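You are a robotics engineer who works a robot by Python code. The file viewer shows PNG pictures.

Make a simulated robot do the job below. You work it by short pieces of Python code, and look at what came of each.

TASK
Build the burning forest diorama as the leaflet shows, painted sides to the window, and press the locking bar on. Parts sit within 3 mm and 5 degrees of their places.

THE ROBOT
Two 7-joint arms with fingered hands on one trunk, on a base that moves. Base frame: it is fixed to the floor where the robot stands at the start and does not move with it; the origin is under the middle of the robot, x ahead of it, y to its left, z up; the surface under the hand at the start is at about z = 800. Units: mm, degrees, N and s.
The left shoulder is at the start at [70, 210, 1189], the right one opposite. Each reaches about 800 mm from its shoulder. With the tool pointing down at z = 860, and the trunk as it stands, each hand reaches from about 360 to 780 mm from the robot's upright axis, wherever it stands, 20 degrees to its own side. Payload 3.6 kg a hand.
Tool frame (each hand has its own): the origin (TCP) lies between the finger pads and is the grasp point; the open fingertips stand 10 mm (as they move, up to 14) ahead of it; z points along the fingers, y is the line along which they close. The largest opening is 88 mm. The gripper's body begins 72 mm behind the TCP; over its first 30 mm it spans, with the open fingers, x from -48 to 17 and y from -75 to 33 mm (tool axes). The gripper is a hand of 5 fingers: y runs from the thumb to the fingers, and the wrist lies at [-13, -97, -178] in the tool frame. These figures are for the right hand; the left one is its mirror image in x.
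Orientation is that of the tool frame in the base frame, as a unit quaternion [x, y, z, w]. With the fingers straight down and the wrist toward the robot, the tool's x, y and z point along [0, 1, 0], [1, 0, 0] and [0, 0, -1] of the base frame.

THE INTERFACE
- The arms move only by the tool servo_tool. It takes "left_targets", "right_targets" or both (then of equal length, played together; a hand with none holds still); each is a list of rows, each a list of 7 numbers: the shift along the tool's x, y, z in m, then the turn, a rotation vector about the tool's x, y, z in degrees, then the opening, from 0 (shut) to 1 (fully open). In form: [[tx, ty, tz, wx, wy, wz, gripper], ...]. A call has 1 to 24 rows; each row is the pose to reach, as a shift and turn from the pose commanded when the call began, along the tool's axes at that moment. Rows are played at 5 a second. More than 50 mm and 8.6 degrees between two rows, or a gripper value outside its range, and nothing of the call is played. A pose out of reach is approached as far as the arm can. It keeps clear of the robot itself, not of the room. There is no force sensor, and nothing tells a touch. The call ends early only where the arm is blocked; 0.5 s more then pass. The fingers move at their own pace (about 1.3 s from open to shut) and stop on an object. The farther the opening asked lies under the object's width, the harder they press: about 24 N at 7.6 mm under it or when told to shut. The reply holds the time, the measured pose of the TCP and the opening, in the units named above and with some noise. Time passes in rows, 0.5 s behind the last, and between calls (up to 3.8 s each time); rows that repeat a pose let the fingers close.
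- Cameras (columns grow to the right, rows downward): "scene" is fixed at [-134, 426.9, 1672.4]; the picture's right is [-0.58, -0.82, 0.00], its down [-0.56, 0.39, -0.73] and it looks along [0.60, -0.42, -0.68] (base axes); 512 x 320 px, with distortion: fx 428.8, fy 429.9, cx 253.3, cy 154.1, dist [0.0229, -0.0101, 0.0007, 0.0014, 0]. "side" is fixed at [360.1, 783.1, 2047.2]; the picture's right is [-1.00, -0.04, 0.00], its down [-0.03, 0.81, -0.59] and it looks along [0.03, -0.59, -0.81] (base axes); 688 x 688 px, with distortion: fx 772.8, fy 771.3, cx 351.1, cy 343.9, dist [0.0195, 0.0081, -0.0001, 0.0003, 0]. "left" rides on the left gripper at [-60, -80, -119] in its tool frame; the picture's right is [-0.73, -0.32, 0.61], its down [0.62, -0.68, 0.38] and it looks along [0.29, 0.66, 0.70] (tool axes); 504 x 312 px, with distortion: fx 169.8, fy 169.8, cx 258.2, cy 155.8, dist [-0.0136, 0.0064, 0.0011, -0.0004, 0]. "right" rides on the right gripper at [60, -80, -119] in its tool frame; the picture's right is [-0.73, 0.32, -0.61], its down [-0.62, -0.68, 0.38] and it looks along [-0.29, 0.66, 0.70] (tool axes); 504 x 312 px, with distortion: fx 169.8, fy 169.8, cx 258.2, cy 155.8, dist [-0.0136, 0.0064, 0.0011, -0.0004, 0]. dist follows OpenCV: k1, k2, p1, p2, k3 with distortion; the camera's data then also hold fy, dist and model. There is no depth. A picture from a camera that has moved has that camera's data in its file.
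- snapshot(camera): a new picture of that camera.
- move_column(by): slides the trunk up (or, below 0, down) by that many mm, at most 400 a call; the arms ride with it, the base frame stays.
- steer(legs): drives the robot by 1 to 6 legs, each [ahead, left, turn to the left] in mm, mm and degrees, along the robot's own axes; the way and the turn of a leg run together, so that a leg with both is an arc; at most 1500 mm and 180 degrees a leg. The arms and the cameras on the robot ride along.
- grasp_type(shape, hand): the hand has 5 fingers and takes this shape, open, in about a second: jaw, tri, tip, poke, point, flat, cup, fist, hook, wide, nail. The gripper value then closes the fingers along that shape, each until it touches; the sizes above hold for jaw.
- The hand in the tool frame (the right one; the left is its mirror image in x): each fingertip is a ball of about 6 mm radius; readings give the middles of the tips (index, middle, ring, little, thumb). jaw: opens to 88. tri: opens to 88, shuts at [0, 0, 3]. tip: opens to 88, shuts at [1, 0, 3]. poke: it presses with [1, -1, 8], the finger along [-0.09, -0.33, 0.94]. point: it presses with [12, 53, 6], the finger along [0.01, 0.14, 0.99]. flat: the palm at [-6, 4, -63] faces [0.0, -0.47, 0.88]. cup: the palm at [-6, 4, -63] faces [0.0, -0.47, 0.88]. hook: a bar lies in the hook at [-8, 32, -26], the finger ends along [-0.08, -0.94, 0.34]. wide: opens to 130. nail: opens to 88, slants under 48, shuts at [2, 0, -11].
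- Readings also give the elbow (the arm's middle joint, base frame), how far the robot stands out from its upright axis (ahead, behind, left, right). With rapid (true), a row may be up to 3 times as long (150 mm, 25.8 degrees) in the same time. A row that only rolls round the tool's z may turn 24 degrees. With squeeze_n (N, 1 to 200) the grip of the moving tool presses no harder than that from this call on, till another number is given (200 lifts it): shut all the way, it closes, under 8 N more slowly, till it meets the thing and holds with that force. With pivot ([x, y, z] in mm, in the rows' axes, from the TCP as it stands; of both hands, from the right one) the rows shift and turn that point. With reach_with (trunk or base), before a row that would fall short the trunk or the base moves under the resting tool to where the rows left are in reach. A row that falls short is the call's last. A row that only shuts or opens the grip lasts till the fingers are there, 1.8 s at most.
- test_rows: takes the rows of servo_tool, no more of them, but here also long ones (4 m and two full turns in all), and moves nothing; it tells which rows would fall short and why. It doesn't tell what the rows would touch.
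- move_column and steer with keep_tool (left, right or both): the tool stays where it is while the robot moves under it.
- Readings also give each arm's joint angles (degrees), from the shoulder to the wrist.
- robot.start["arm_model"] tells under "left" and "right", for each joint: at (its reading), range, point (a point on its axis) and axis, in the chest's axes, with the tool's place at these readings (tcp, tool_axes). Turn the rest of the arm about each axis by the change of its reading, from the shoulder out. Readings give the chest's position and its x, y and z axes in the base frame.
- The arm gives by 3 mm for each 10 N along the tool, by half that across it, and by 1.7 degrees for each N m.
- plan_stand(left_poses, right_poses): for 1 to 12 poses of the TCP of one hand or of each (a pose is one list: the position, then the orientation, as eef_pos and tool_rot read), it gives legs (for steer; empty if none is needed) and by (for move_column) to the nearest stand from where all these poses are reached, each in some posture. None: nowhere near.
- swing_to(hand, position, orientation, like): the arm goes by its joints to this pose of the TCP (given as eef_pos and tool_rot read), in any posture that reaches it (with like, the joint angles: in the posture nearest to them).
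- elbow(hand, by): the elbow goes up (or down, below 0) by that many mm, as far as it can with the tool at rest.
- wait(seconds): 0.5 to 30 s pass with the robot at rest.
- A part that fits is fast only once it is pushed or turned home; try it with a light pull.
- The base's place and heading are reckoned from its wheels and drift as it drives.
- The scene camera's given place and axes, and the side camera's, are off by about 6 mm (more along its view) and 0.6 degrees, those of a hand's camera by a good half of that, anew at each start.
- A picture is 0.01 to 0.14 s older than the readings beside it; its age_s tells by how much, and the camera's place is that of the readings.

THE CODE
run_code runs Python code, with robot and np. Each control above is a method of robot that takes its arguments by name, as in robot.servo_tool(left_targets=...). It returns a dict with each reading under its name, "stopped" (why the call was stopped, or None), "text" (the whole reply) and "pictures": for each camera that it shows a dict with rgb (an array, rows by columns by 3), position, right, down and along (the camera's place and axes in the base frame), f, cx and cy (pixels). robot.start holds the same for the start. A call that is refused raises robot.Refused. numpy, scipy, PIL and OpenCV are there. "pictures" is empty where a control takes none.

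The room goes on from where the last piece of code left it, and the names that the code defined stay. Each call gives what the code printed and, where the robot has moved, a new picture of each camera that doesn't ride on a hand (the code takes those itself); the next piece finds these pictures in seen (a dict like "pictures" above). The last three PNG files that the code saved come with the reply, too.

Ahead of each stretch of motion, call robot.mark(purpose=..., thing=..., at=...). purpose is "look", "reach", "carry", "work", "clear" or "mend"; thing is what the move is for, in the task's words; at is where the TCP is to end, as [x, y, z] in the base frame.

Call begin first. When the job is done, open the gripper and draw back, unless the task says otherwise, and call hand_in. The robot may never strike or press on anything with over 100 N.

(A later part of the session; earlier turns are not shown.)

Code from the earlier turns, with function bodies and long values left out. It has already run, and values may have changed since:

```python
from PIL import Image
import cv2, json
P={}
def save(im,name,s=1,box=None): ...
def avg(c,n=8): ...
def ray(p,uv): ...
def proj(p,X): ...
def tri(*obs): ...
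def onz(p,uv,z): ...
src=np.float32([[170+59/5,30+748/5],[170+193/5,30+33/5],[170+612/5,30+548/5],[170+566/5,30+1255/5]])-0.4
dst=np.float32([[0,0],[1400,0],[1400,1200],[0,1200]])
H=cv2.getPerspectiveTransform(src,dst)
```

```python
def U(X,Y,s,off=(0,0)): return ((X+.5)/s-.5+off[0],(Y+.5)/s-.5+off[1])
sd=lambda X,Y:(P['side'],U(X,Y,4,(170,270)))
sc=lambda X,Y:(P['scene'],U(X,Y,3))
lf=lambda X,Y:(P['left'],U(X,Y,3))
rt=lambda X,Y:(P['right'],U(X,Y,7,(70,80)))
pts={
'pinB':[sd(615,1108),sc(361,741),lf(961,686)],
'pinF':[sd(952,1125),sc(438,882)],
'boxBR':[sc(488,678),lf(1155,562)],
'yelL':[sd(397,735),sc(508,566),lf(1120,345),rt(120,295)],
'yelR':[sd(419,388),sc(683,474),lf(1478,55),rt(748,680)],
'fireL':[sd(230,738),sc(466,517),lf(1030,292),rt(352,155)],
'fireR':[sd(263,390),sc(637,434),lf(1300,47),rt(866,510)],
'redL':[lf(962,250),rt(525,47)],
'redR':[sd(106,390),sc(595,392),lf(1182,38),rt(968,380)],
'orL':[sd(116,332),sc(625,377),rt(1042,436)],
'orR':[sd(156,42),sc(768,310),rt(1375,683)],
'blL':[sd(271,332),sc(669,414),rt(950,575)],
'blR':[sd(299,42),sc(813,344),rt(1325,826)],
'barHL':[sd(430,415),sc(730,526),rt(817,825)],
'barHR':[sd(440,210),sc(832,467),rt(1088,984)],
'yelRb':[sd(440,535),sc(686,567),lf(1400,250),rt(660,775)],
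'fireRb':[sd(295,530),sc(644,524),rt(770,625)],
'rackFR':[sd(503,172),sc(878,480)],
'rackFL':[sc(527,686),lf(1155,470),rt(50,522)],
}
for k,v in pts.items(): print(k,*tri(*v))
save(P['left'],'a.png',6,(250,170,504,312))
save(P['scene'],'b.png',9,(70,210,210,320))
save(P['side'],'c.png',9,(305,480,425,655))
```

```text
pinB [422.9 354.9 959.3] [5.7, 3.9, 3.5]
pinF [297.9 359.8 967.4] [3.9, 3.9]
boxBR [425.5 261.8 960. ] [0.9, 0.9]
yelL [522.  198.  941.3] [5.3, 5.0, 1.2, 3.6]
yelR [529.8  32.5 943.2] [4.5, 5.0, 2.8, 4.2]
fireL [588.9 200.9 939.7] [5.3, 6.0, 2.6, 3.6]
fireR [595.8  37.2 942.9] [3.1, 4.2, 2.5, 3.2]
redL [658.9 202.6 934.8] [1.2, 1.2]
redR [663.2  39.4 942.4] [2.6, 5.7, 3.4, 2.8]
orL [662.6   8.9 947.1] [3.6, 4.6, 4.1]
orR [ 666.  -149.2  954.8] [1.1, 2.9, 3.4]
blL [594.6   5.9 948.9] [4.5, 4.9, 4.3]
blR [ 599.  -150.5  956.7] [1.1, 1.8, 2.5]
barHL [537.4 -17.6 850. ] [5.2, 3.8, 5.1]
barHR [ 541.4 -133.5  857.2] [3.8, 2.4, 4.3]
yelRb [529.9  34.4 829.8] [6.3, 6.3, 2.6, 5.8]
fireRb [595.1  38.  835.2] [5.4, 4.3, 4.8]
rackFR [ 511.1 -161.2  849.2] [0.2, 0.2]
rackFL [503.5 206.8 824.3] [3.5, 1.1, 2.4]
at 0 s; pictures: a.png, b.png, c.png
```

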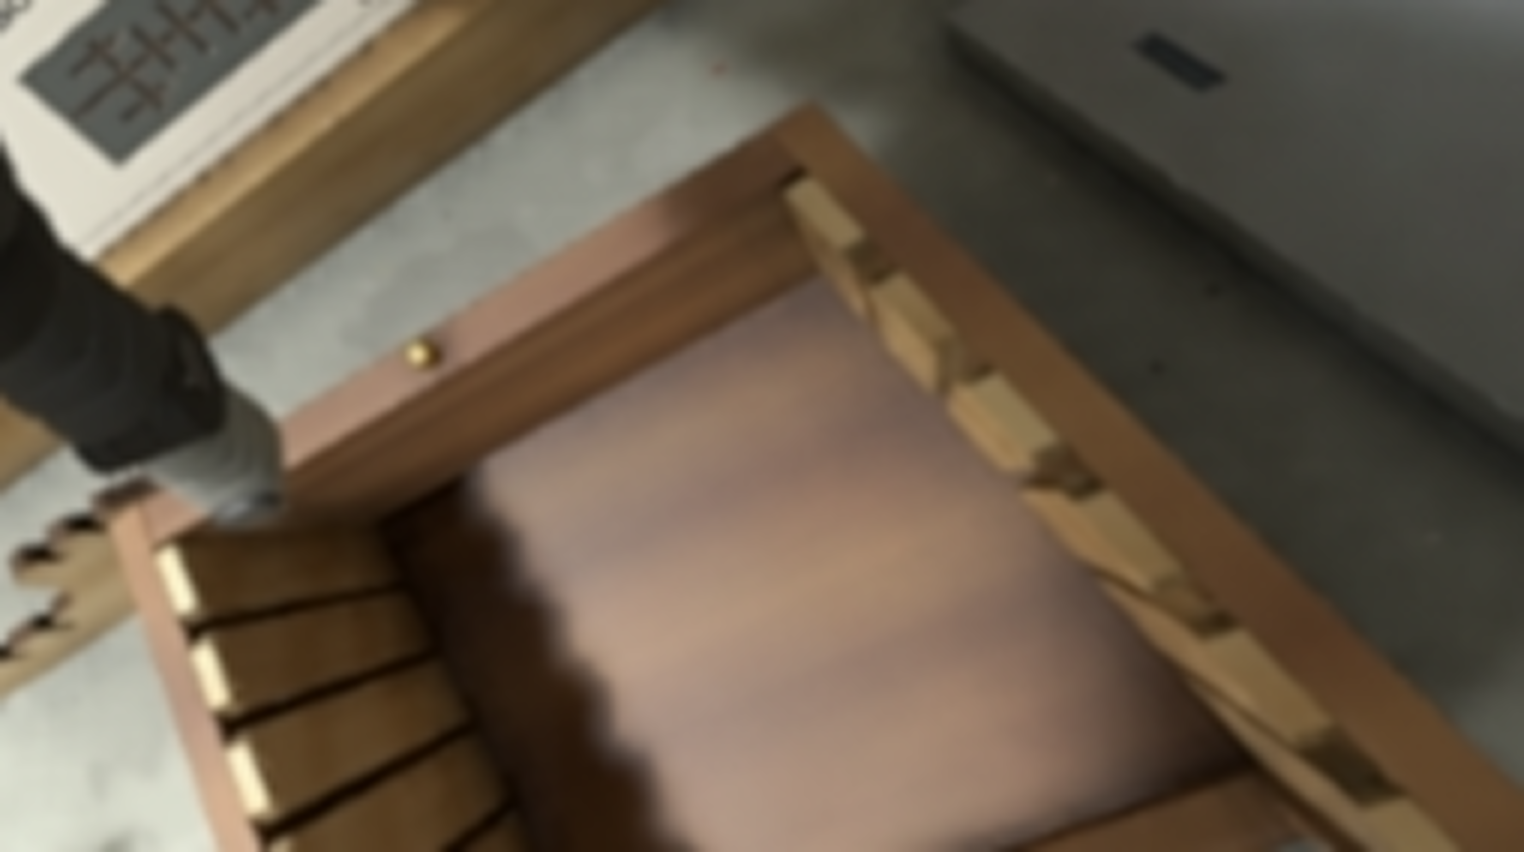

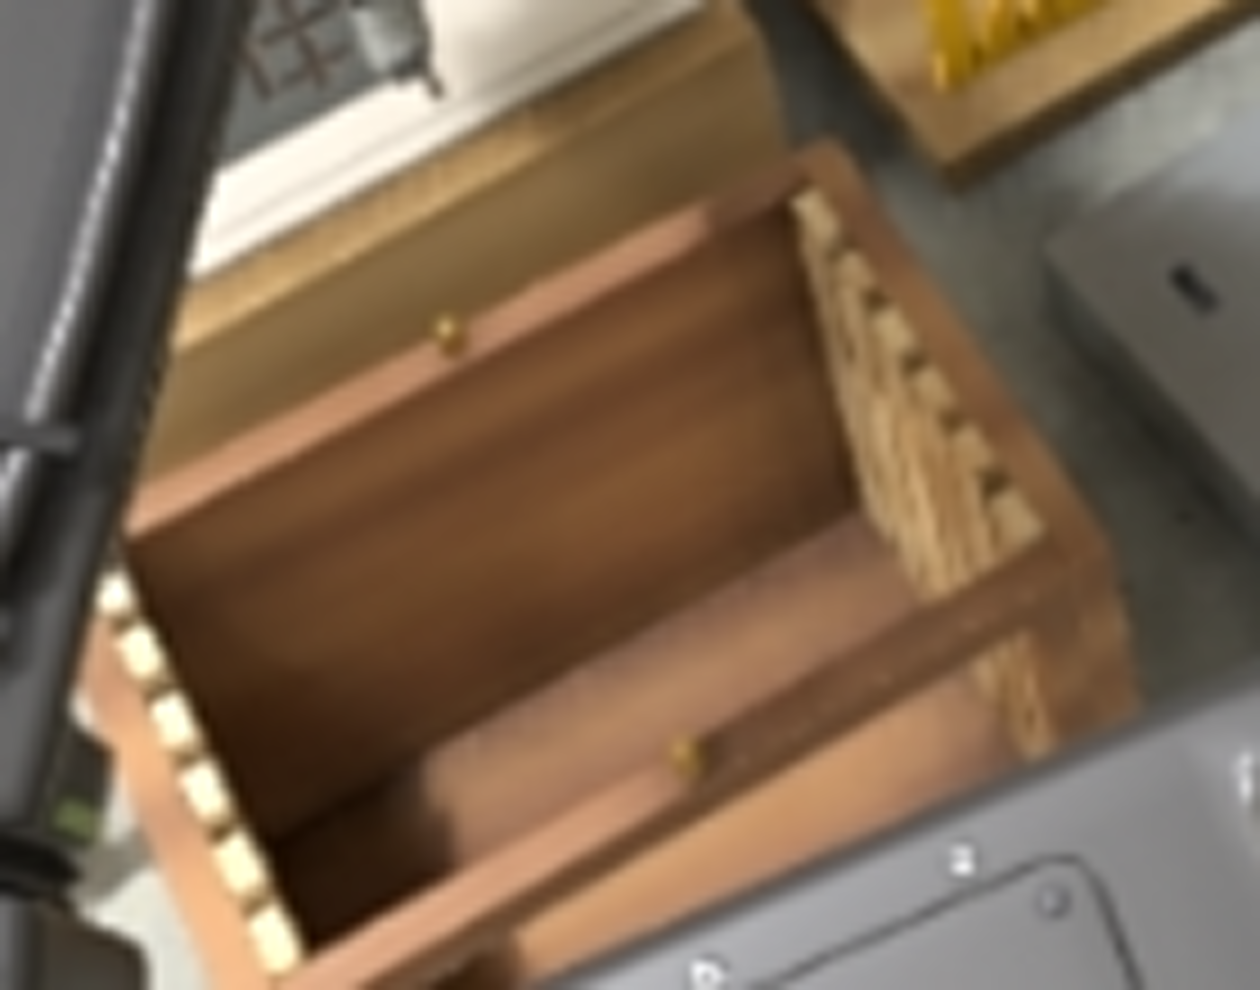

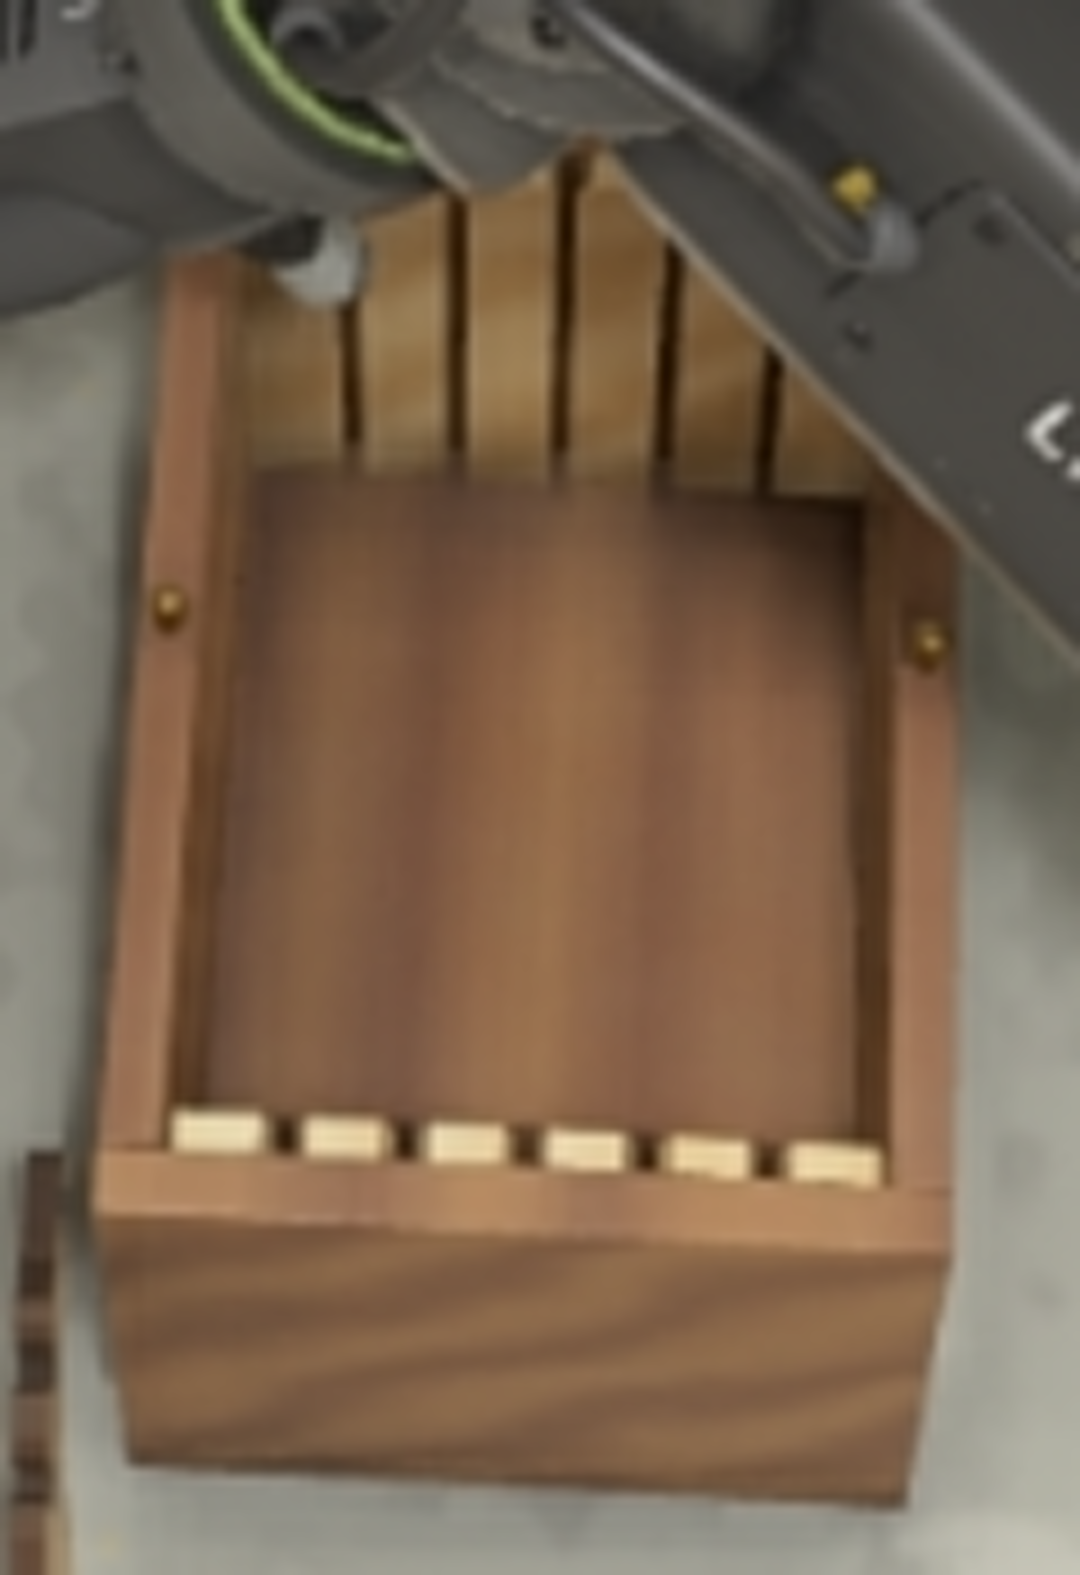

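```python
from scipy.spatial.transform import Rotation as Ro
from scipy.optimize import least_squares
AM=robot.start['arm_model']
def fk(h,q):
    m=AM[h];R=np.eye(3);t=np.zeros(3);pts=[]
    for i in range(7):
        a=np.array(m['axis'][i]);a/=np.linalg.norm(a);p=np.array(m['point'][i])
        pts.append(R@p+t)
        Ri=Ro.from_rotvec(a*np.radians(q[i]-m['at'][i])).as_matrix()
        t=R@(p-Ri@p)+t;R=R@Ri
    return R@np.array(m['tcp'])+t,R@np.array(m['tool_axes']).T,pts
RD=np.array([[0,1,0],[1,0,0],[0,0,-1]],float).T
def Rz(a): return Ro.from_euler('z',a,degrees=True).as_matrix()
def ik(h,pos,R,chest,q0=None):
    m=AM[h];rg=np.array(m['range']);mid=rg.mean(1);hw=(rg[:,1]-rg[:,0])/2
    q0=np.array(m['at'] if q0 is None else q0)
    def f(q):
        p,Rr,_=fk(h,q)
        return np.r_[p+chest-pos,Ro.from_matrix(Rr@R.T).as_rotvec()*300,((q-mid)/hw)**4*1.0]
    s=least_squares(f,np.clip(q0,rg[:,0]+.01,rg[:,1]-.01),bounds=(rg[:,0],rg[:,1]))
    return s.x,np.linalg.norm(s.fun[:6]),fk(h,s.x)[2][3]+chest
tests=[((592,119,938),2),((592,119,1090),2),((665,-70,938),2),((665,-70,1090),2),((540,-75,850),2),((400,356,1095),0),((400,356,950),0),((320,356,1095),0),((320,356,950),0),((360,356,965),-90),((360,356,965),90)]
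for dz in (100,200):
    print('column',dz)
    for p,a in tests:
        q,e,el=ik('left',np.array(p),Rz(a)@RD,np.array([3,1,1189+dz]))
        print(p,a,q.round(0),round(e,1),el.round(0))
print(robot.plan_stand(left_poses=[list(p)+list(Ro.from_matrix(Rz(a)@RD).as_quat()) for p,a in tests[:10]]))
```

```text
column 100
(592, 119, 938) 2 [  75.   33. -101.   89.   39.  -59.   79.] 0.0 [ 333.  352. 1215.]
(592, 119, 1090) 2 [ 104.   34. -112.   99.   62.  -61.   78.] 0.0 [ 334.  361. 1343.]
(665, -70, 938) 2 [ 70. -12. -88.  30.  42. -54.  61.] 0.0 [ 347.  116. 1191.]
(665, -70, 1090) 2 [  94.   -5. -105.   50.   70.  -63.   66.] 0.0 [ 373.  154. 1306.]
(540, -75, 850) 2 [  63.    0. -103.   66.   28.  -64.   92.] 0.0 [ 341.  183. 1144.]
(400, 356, 1095) 0 [ 20. 108. -34. 135.  62. -43.  54.] 0.0 [  65.  507. 1373.]
(400, 356, 950) 0 [ 14.  89. -49. 126.  29. -40.  66.] 0.0 [  95.  516. 1271.]
(320, 356, 1095) 0 [ -0. 144. -42. 144. -17. -12. 144.] 16.4 [  93.  404. 1528.]
(320, 356, 950) 0 [ 19. 102. -68. 137.   5. -36.  90.] 0.0 [  69.  516. 1328.]
(360, 356, 965) -90 [ 45.  86. -70. 104. 122. -60. -90.] 0.0 [ 112.  514. 1262.]
(360, 356, 965) 90 [ 109.   57. -147.  122.   62.  -81.  161.] 31.8 [ 251.  457. 1325.]
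column 200
(592, 119, 938) 2 [ 54.  27. -85.  74.  24. -53.  71.] 0.0 [ 304.  322. 1223.]
(592, 119, 1090) 2 [  85.   34. -106.   94.   46.  -60.   80.] 0.0 [ 339.  358. 1361.]
(665, -70, 938) 2 [  62.  -20. -102.   11.   50.  -37.   61.] 26.0 [ 314.   79. 1253.]
(665, -70, 1090) 2 [ 78.  -8. -95.  42.  51. -59.  65.] 0.0 [ 364.  141. 1326.]
(540, -75, 850) 2 [ 44. -11. -84.  35.   8. -48.  81.] 0.0 [ 278.  123. 1179.]
(400, 356, 1095) 0 [  8.  96. -38. 130.  37. -40.  65.] 0.0 [  91.  517. 1409.]
(400, 356, 950) 0 [  8.  76. -52. 112.  15. -35.  69.] 0.0 [ 103.  501. 1295.]
(320, 356, 1095) 0 [ 28. 109. -70. 142.  18. -35.  81.] 0.0 [  45.  509. 1458.]
(320, 356, 950) 0 [ -0.  86. -59. 122.  -9. -36.  95.] 0.0 [  86.  514. 1341.]
(360, 356, 965) -90 [ 25.  74. -59.  91. 117. -56. -97.] 0.0 [ 130.  499. 1300.]
(360, 356, 965) 90 [  88.   52. -140.  114.   52.  -81.  169.] 0.0 [ 272.  441. 1359.]
{'stopped': None, 'text': 'legs: [[75.0, -150.0, 0.0]]\nby: 0.0', 'legs': [[75.0, -150.0, 0.0]], 'by': 0.0, 'pictures': {}}
at 0 s; pictures: scene, side
```

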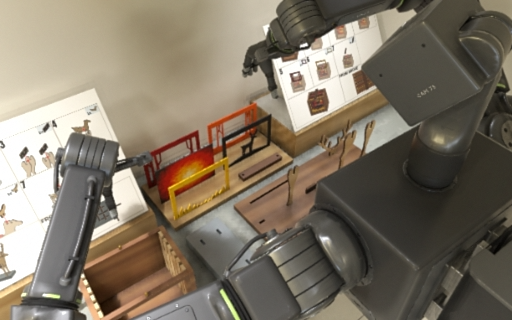

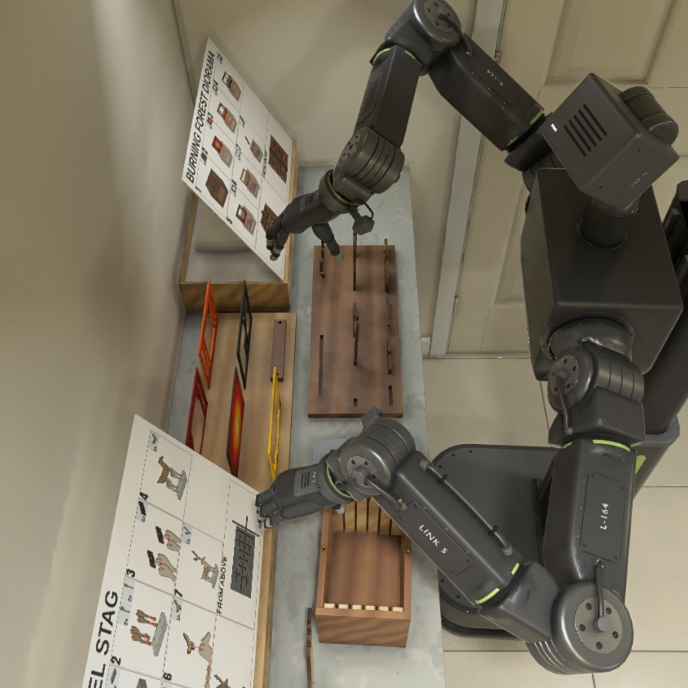

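```python
rg=np.array(AM['left']['range'])
T2=[((665,-70,938),2),((540,-75,845),2),((665,120,1090),2),((400,356,1090),0),((320,356,1090),0),((320,356,950),0),((360,356,965),-90)]
for dx,dy,dz in [(0,-80,130),(0,-120,130),(0,-120,100),(0,-150,100),(0,-150,140),(20,-150,140),(0,-120,160)]:
    out=[]
    for p,a in T2:
        q,e,el=ik('left',np.array(p),Rz(a)@RD,np.array([3+dx,1+dy,1189+dz]))
        mg=np.minimum(q-rg[:,0],rg[:,1]-q);out.append((int(mg.min()),int(mg.argmin())+1,round(e)))
    print(dx,dy,dz,out)
print(onz(P['side'],(500,358),0), onz(P['side'],(425,400),810))
for p in [(420,-380,1250),(430,-330,1230),(400,-400,1200)]:
  for a in (0,20,40):
    q,e,el=ik('right',np.array(p),Rz(a)@RD,np.array([3,-120,1189+130]));print(p,a,q.round(0),round(e,1),el.round(0))
# leaflet corners
print(tri((P['side'],U(59,748,5,(170,30))),(P['scene'],U(68,188,9,(255,5)))))
print(tri((P['side'],U(566,1255,5,(170,30))),(P['scene'],U(365,1150,9,(255,5)))))
print('stag leaflet',tri((P['side'],(135,415)),sc(285,265),lf(655,-3)),tri((P['side'],(260,491)),sc(445,628),lf(1037,450)))
```

```text
0 -80 130 [(26, 2, 0), (19, 6, 0), (25, 6, 0), (21, 4, 0), (10, 4, 0), (22, 4, 0), (14, 6, 0)]
0 -120 130 [(27, 6, 0), (20, 6, 0), (26, 6, 0), (28, 4, 0), (16, 2, 0), (29, 4, 0), (10, 6, 0)]
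0 -120 100 [(26, 6, 0), (18, 6, 0), (24, 6, 0), (27, 4, 0), (16, 4, 0), (25, 4, 0), (7, 6, 0)]
0 -150 100 [(26, 6, 0), (20, 6, 0), (25, 6, 0), (33, 4, 0), (22, 4, 0), (31, 4, 0), (3, 6, 0)]
0 -150 140 [(29, 6, 0), (22, 6, 0), (27, 6, 0), (17, 6, 0), (19, 2, 0), (36, 4, 0), (6, 6, 0)]
20 -150 140 [(27, 6, 0), (20, 6, 0), (26, 6, 0), (31, 4, 0), (18, 2, 0), (34, 4, 0), (8, 6, 0)]
0 -120 160 [(30, 6, 0), (23, 6, 0), (27, 6, 0), (19, 6, 0), (19, 4, 0), (33, 4, 0), (11, 6, 0)]
[ -58.82260522 -671.84887138    0.        ] [254.48202243   6.95355153 810.        ]
(420, -380, 1250) 0 [ 138.   76. -117.  135. -100.   77. -120.] 0.0 [ 147. -623. 1385.]
(420, -380, 1250) 20 [ 124.   81. -102.  131.  -91.   71. -147.] 0.0 [ 137. -630. 1356.]
(420, -380, 1250) 40 [  57.   75.  -30.  126.  -85.   81. -172.] 1.5 [ 163. -624. 1289.]
(430, -330, 1230) 0 [ 136.   64. -121.  136. -104.   72. -107.] 0.0 [ 189. -597. 1422.]
(430, -330, 1230) 20 [ 124.   72. -107.  133.  -98.   66. -135.] 0.0 [ 177. -614. 1380.]
(430, -330, 1230) 40 [ 113.   74.  -97.  128.  -85.   63. -164.] 0.0 [ 174. -619. 1359.]
(400, -400, 1200) 0 [ 115.   86. -101.  141. -109.   77. -122.] 0.0 [ 118. -636. 1335.]
(400, -400, 1200) 20 [  77.   90.  -63.  137.  -98.   67. -150.] 0.0 [ 100. -638. 1325.]
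(400, -400, 1200) 40 [  24.   80.   -6.  132.  -90.   74. -172.] 16.4 [ 121. -633. 1277.]
(array([ 682. , -176.2, 1174.6]), [0.5, 0.5])
(array([ 532.8, -182. ,  922.3]), [1.1, 1.1])
stag leaflet (array([ 674.2,  262.5, 1155.9]), [2.9, 5.4, 3.5]) (array([524.8, 255.4, 909.3]), [4.8, 2.6, 6.3])
at 0 s; pictures: none, as the robot has not moved
```

```python
V={}   # views
ST={'r':robot.start}
def cur(h='left'):
    r=ST['r'];return np.array(r[h+'_eef_pos']),Ro.from_quat(r[h+'_tool_rot']).as_matrix()
def grab(tag,cams=('left','side','scene'),n=6):
    for c in cams:
        ps=[robot.snapshot(camera=c)['pictures'][c] for i in range(n)]
        p=dict(ps[-1]);p['rgb']=np.clip(np.mean([q['rgb'].astype(float) for q in ps],0)+.5,0,255).astype(np.uint8)
        for k in ('position','right','down','along'): p[k]=np.mean([q[k] for q in ps],0)
        p['cam']=c;p['read']=ST['r'];V[tag+'_'+c]=p
for c in P: P[c]['cam']=c;P[c]['read']=robot.start;V['0_'+c]=P[c]
def show(r):
    ST['r']=r
    print('t',r['t'],'stop',r['stopped'],'pos',r['left_eef_pos'],'rot',r['left_tool_rot'],'open',r['left_opening'],'q',r['left_joint angles'],'elbow',r['left_elbow'],'chest',r['chest position'])
robot.mark(purpose='reach',thing='fire backdrop panel',at=[592,119,938])
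r=robot.steer(legs=[[0,-120,0]]);print(r['text']);ST['r']=r
grab('1',('left','right','side','scene'))
if not r['stopped']:
    r=robot.move_column(by=150);print(r['text']);ST['r']=r
    grab('2',('left','right','side','scene'))
save(V['1_left'],'a.png',3);save(V['2_left'],'b.png',3);save(V['2_right'],'c.png',3)
```

```text
t: 2.0
left_eef_pos: [449.7, 231.3, 1074.6]
left_tool_rot: [0.707, 0.707, -0.002, 0.001]
left_opening: 87.7
left_shape: jaw
left_fingertips: [[-5.1, 48.9, 2.3], [9.1, 50.1, 2.9], [23.0, 49.8, 0.1], [35.8, 48.0, -16.4], [-0.1, -50.1, 0.3]]
left_joint angles: [28.7, 80.3, -10.5, 125.7, 71.0, -80.6, 37.5]
left_elbow: [122.1, 390.6, 1151.7]
right_eef_pos: [473.5, -143.4, 1167.0]
right_tool_rot: [0.707, 0.707, -0.002, 0.001]
right_opening: 87.6
right_shape: jaw
right_fingertips: [[4.5, 48.9, 2.1], [-9.7, 49.7, 2.6], [-22.8, 50.0, 0.1], [-36.0, 47.9, -15.9], [0.0, -50.2, 1.5]]
right_joint angles: [126.1, 26.8, -99.8, 112.1, -94.6, 80.9, -94.3]
right_elbow: [305.1, -442.3, 1352.0]
trunk travel left (down, up): [-725.0, 215.0]
robot x, y, heading: [2.2, -119.5, -0.3]
stands out: [537.0, 267.0, 586.0, 382.0]
chest position: [2.4, -116.7, 1188.9]
chest axes: [[1.0, 0.0001, -0.0023], [-0.0001, 1.0, -0.0019], [0.0023, 0.0019, 1.0]]
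t: 4.5
left_eef_pos: [450.6, 228.5, 1223.9]
left_tool_rot: [0.707, 0.707, -0.002, -0.001]
left_opening: 87.7
left_shape: jaw
left_fingertips: [[-5.1, 48.9, 2.3], [9.1, 50.1, 2.9], [23.0, 49.8, 0.1], [35.8, 48.0, -16.4], [-0.1, -50.1, 0.3]]
left_joint angles: [29.3, 79.9, -10.7, 125.6, 70.9, -81.2, 37.4]
left_elbow: [123.0, 394.8, 1300.1]
right_eef_pos: [473.1, -143.9, 1316.0]
right_tool_rot: [0.707, 0.707, -0.002, -0.001]
right_opening: 87.6
right_shape: jaw
right_fingertips: [[4.5, 48.9, 2.1], [-9.7, 49.7, 2.6], [-22.8, 50.0, 0.1], [-36.0, 47.9, -15.9], [0.0, -50.2, 1.5]]
right_joint angles: [126.3, 26.9, -99.8, 112.0, -94.4, 80.9, -94.5]
right_elbow: [304.0, -445.5, 1502.5]
trunk travel left (down, up): [-875.0, 65.0]
robot x, y, heading: [2.2, -119.5, -0.3]
stands out: [538.0, 267.0, 585.0, 383.0]
chest position: [3.0, -116.7, 1337.2]
chest axes: [[1.0, 0.0001, -0.0025], [-0.0001, 1.0, -0.0012], [0.0025, 0.0012, 1.0]]
at 4 s; pictures: scene, side, a.png, b.png, c.png
```

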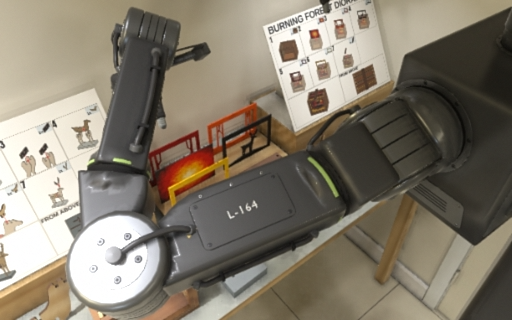

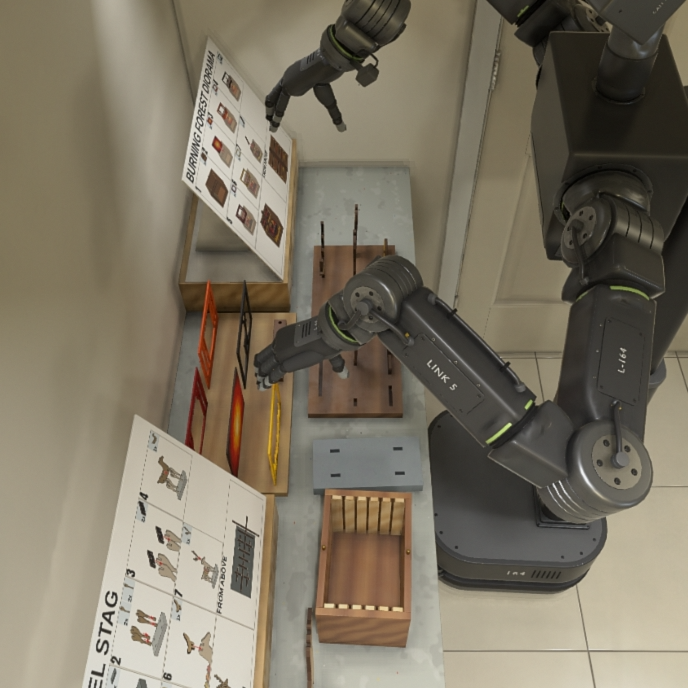

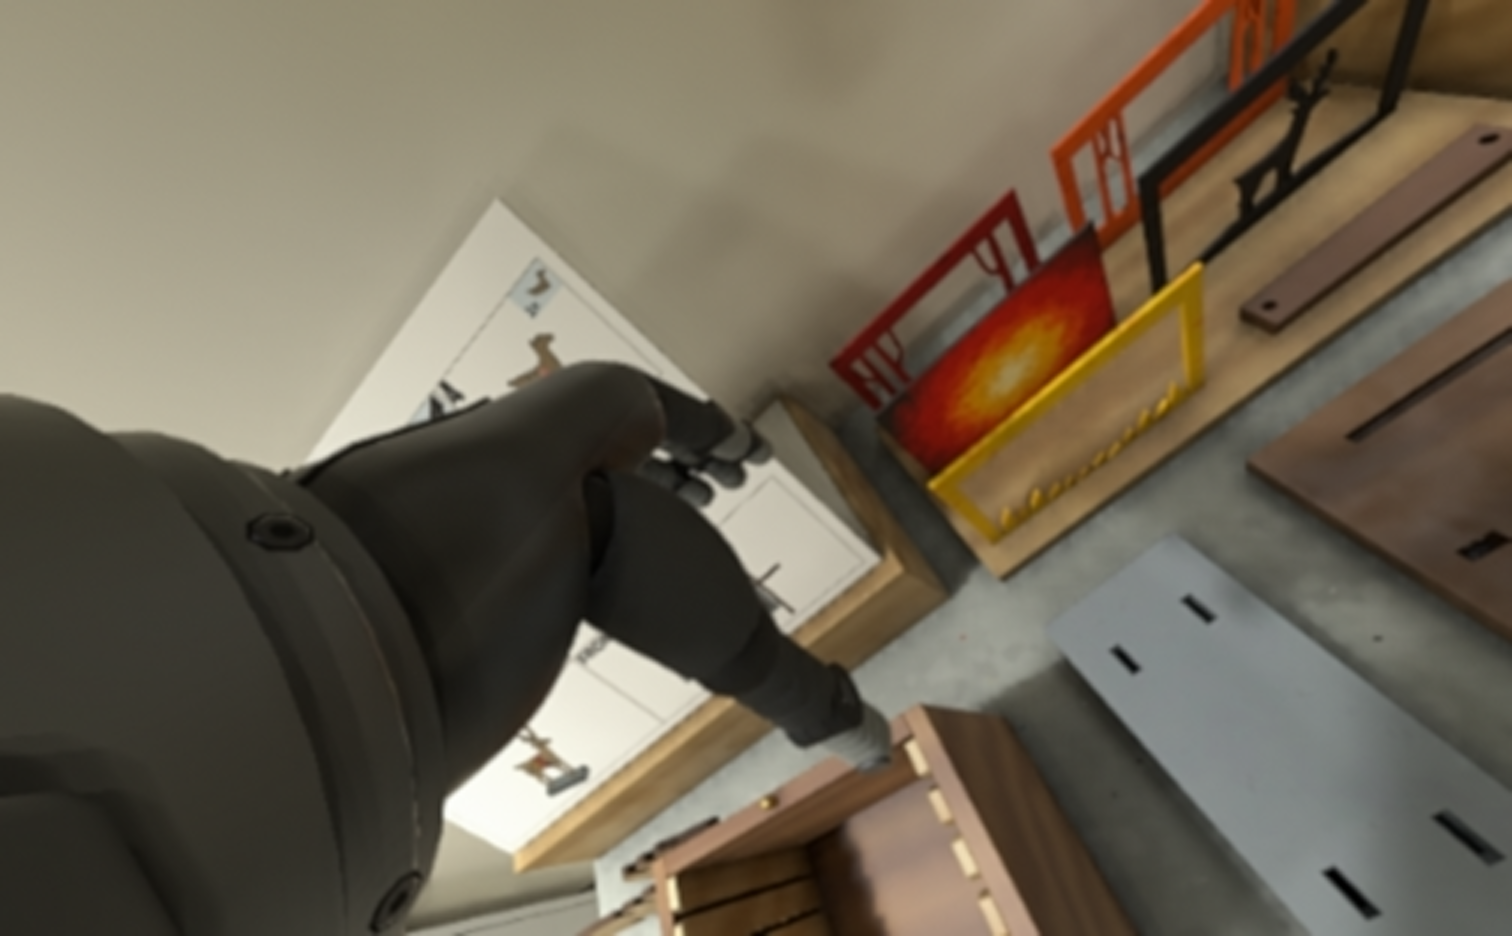

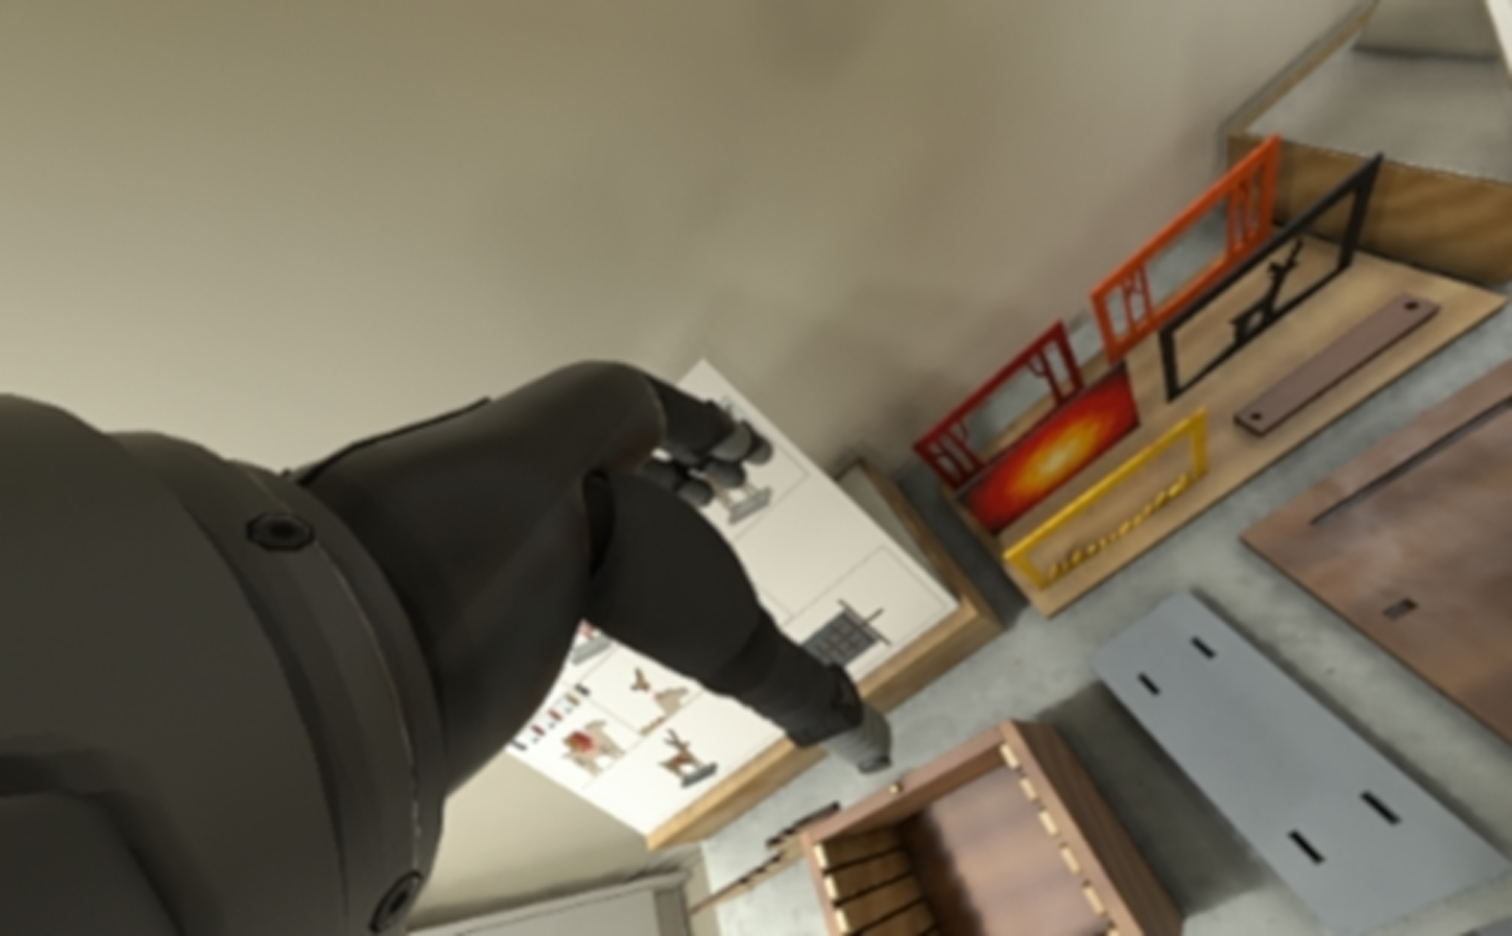

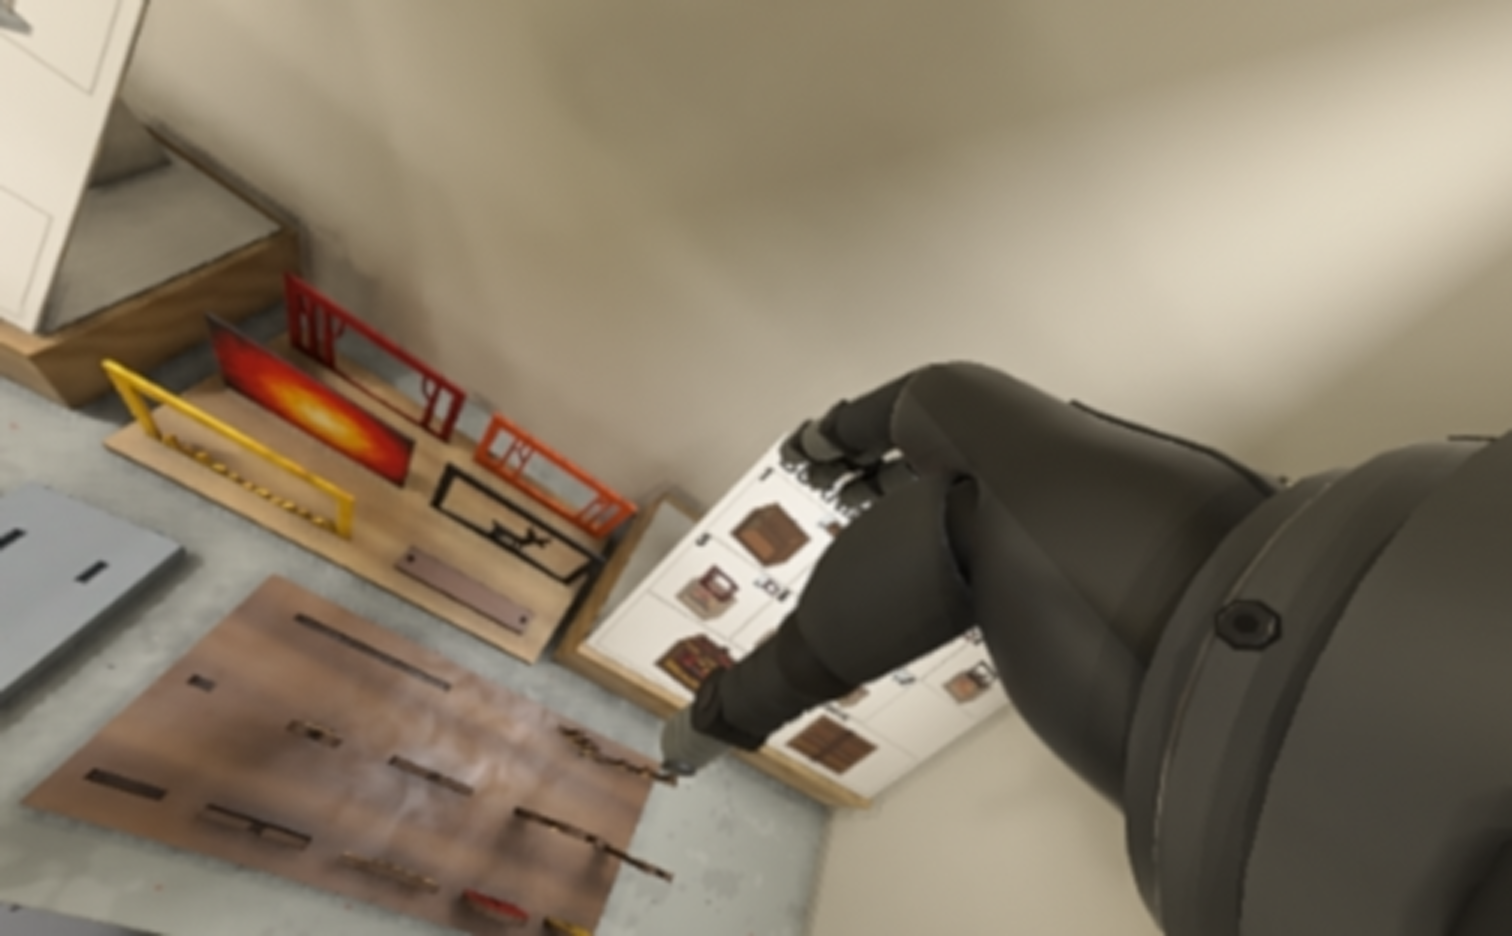

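```python
save(V['2_scene'],'a.png',10,(258,0,398,140))
save(V['2_side'],'b.png',9,(305,480,425,655))
save(V['2_side'],'c.png',7,(175,275,305,500))
```

```text
at 4 s; pictures: a.png, b.png, c.png
```

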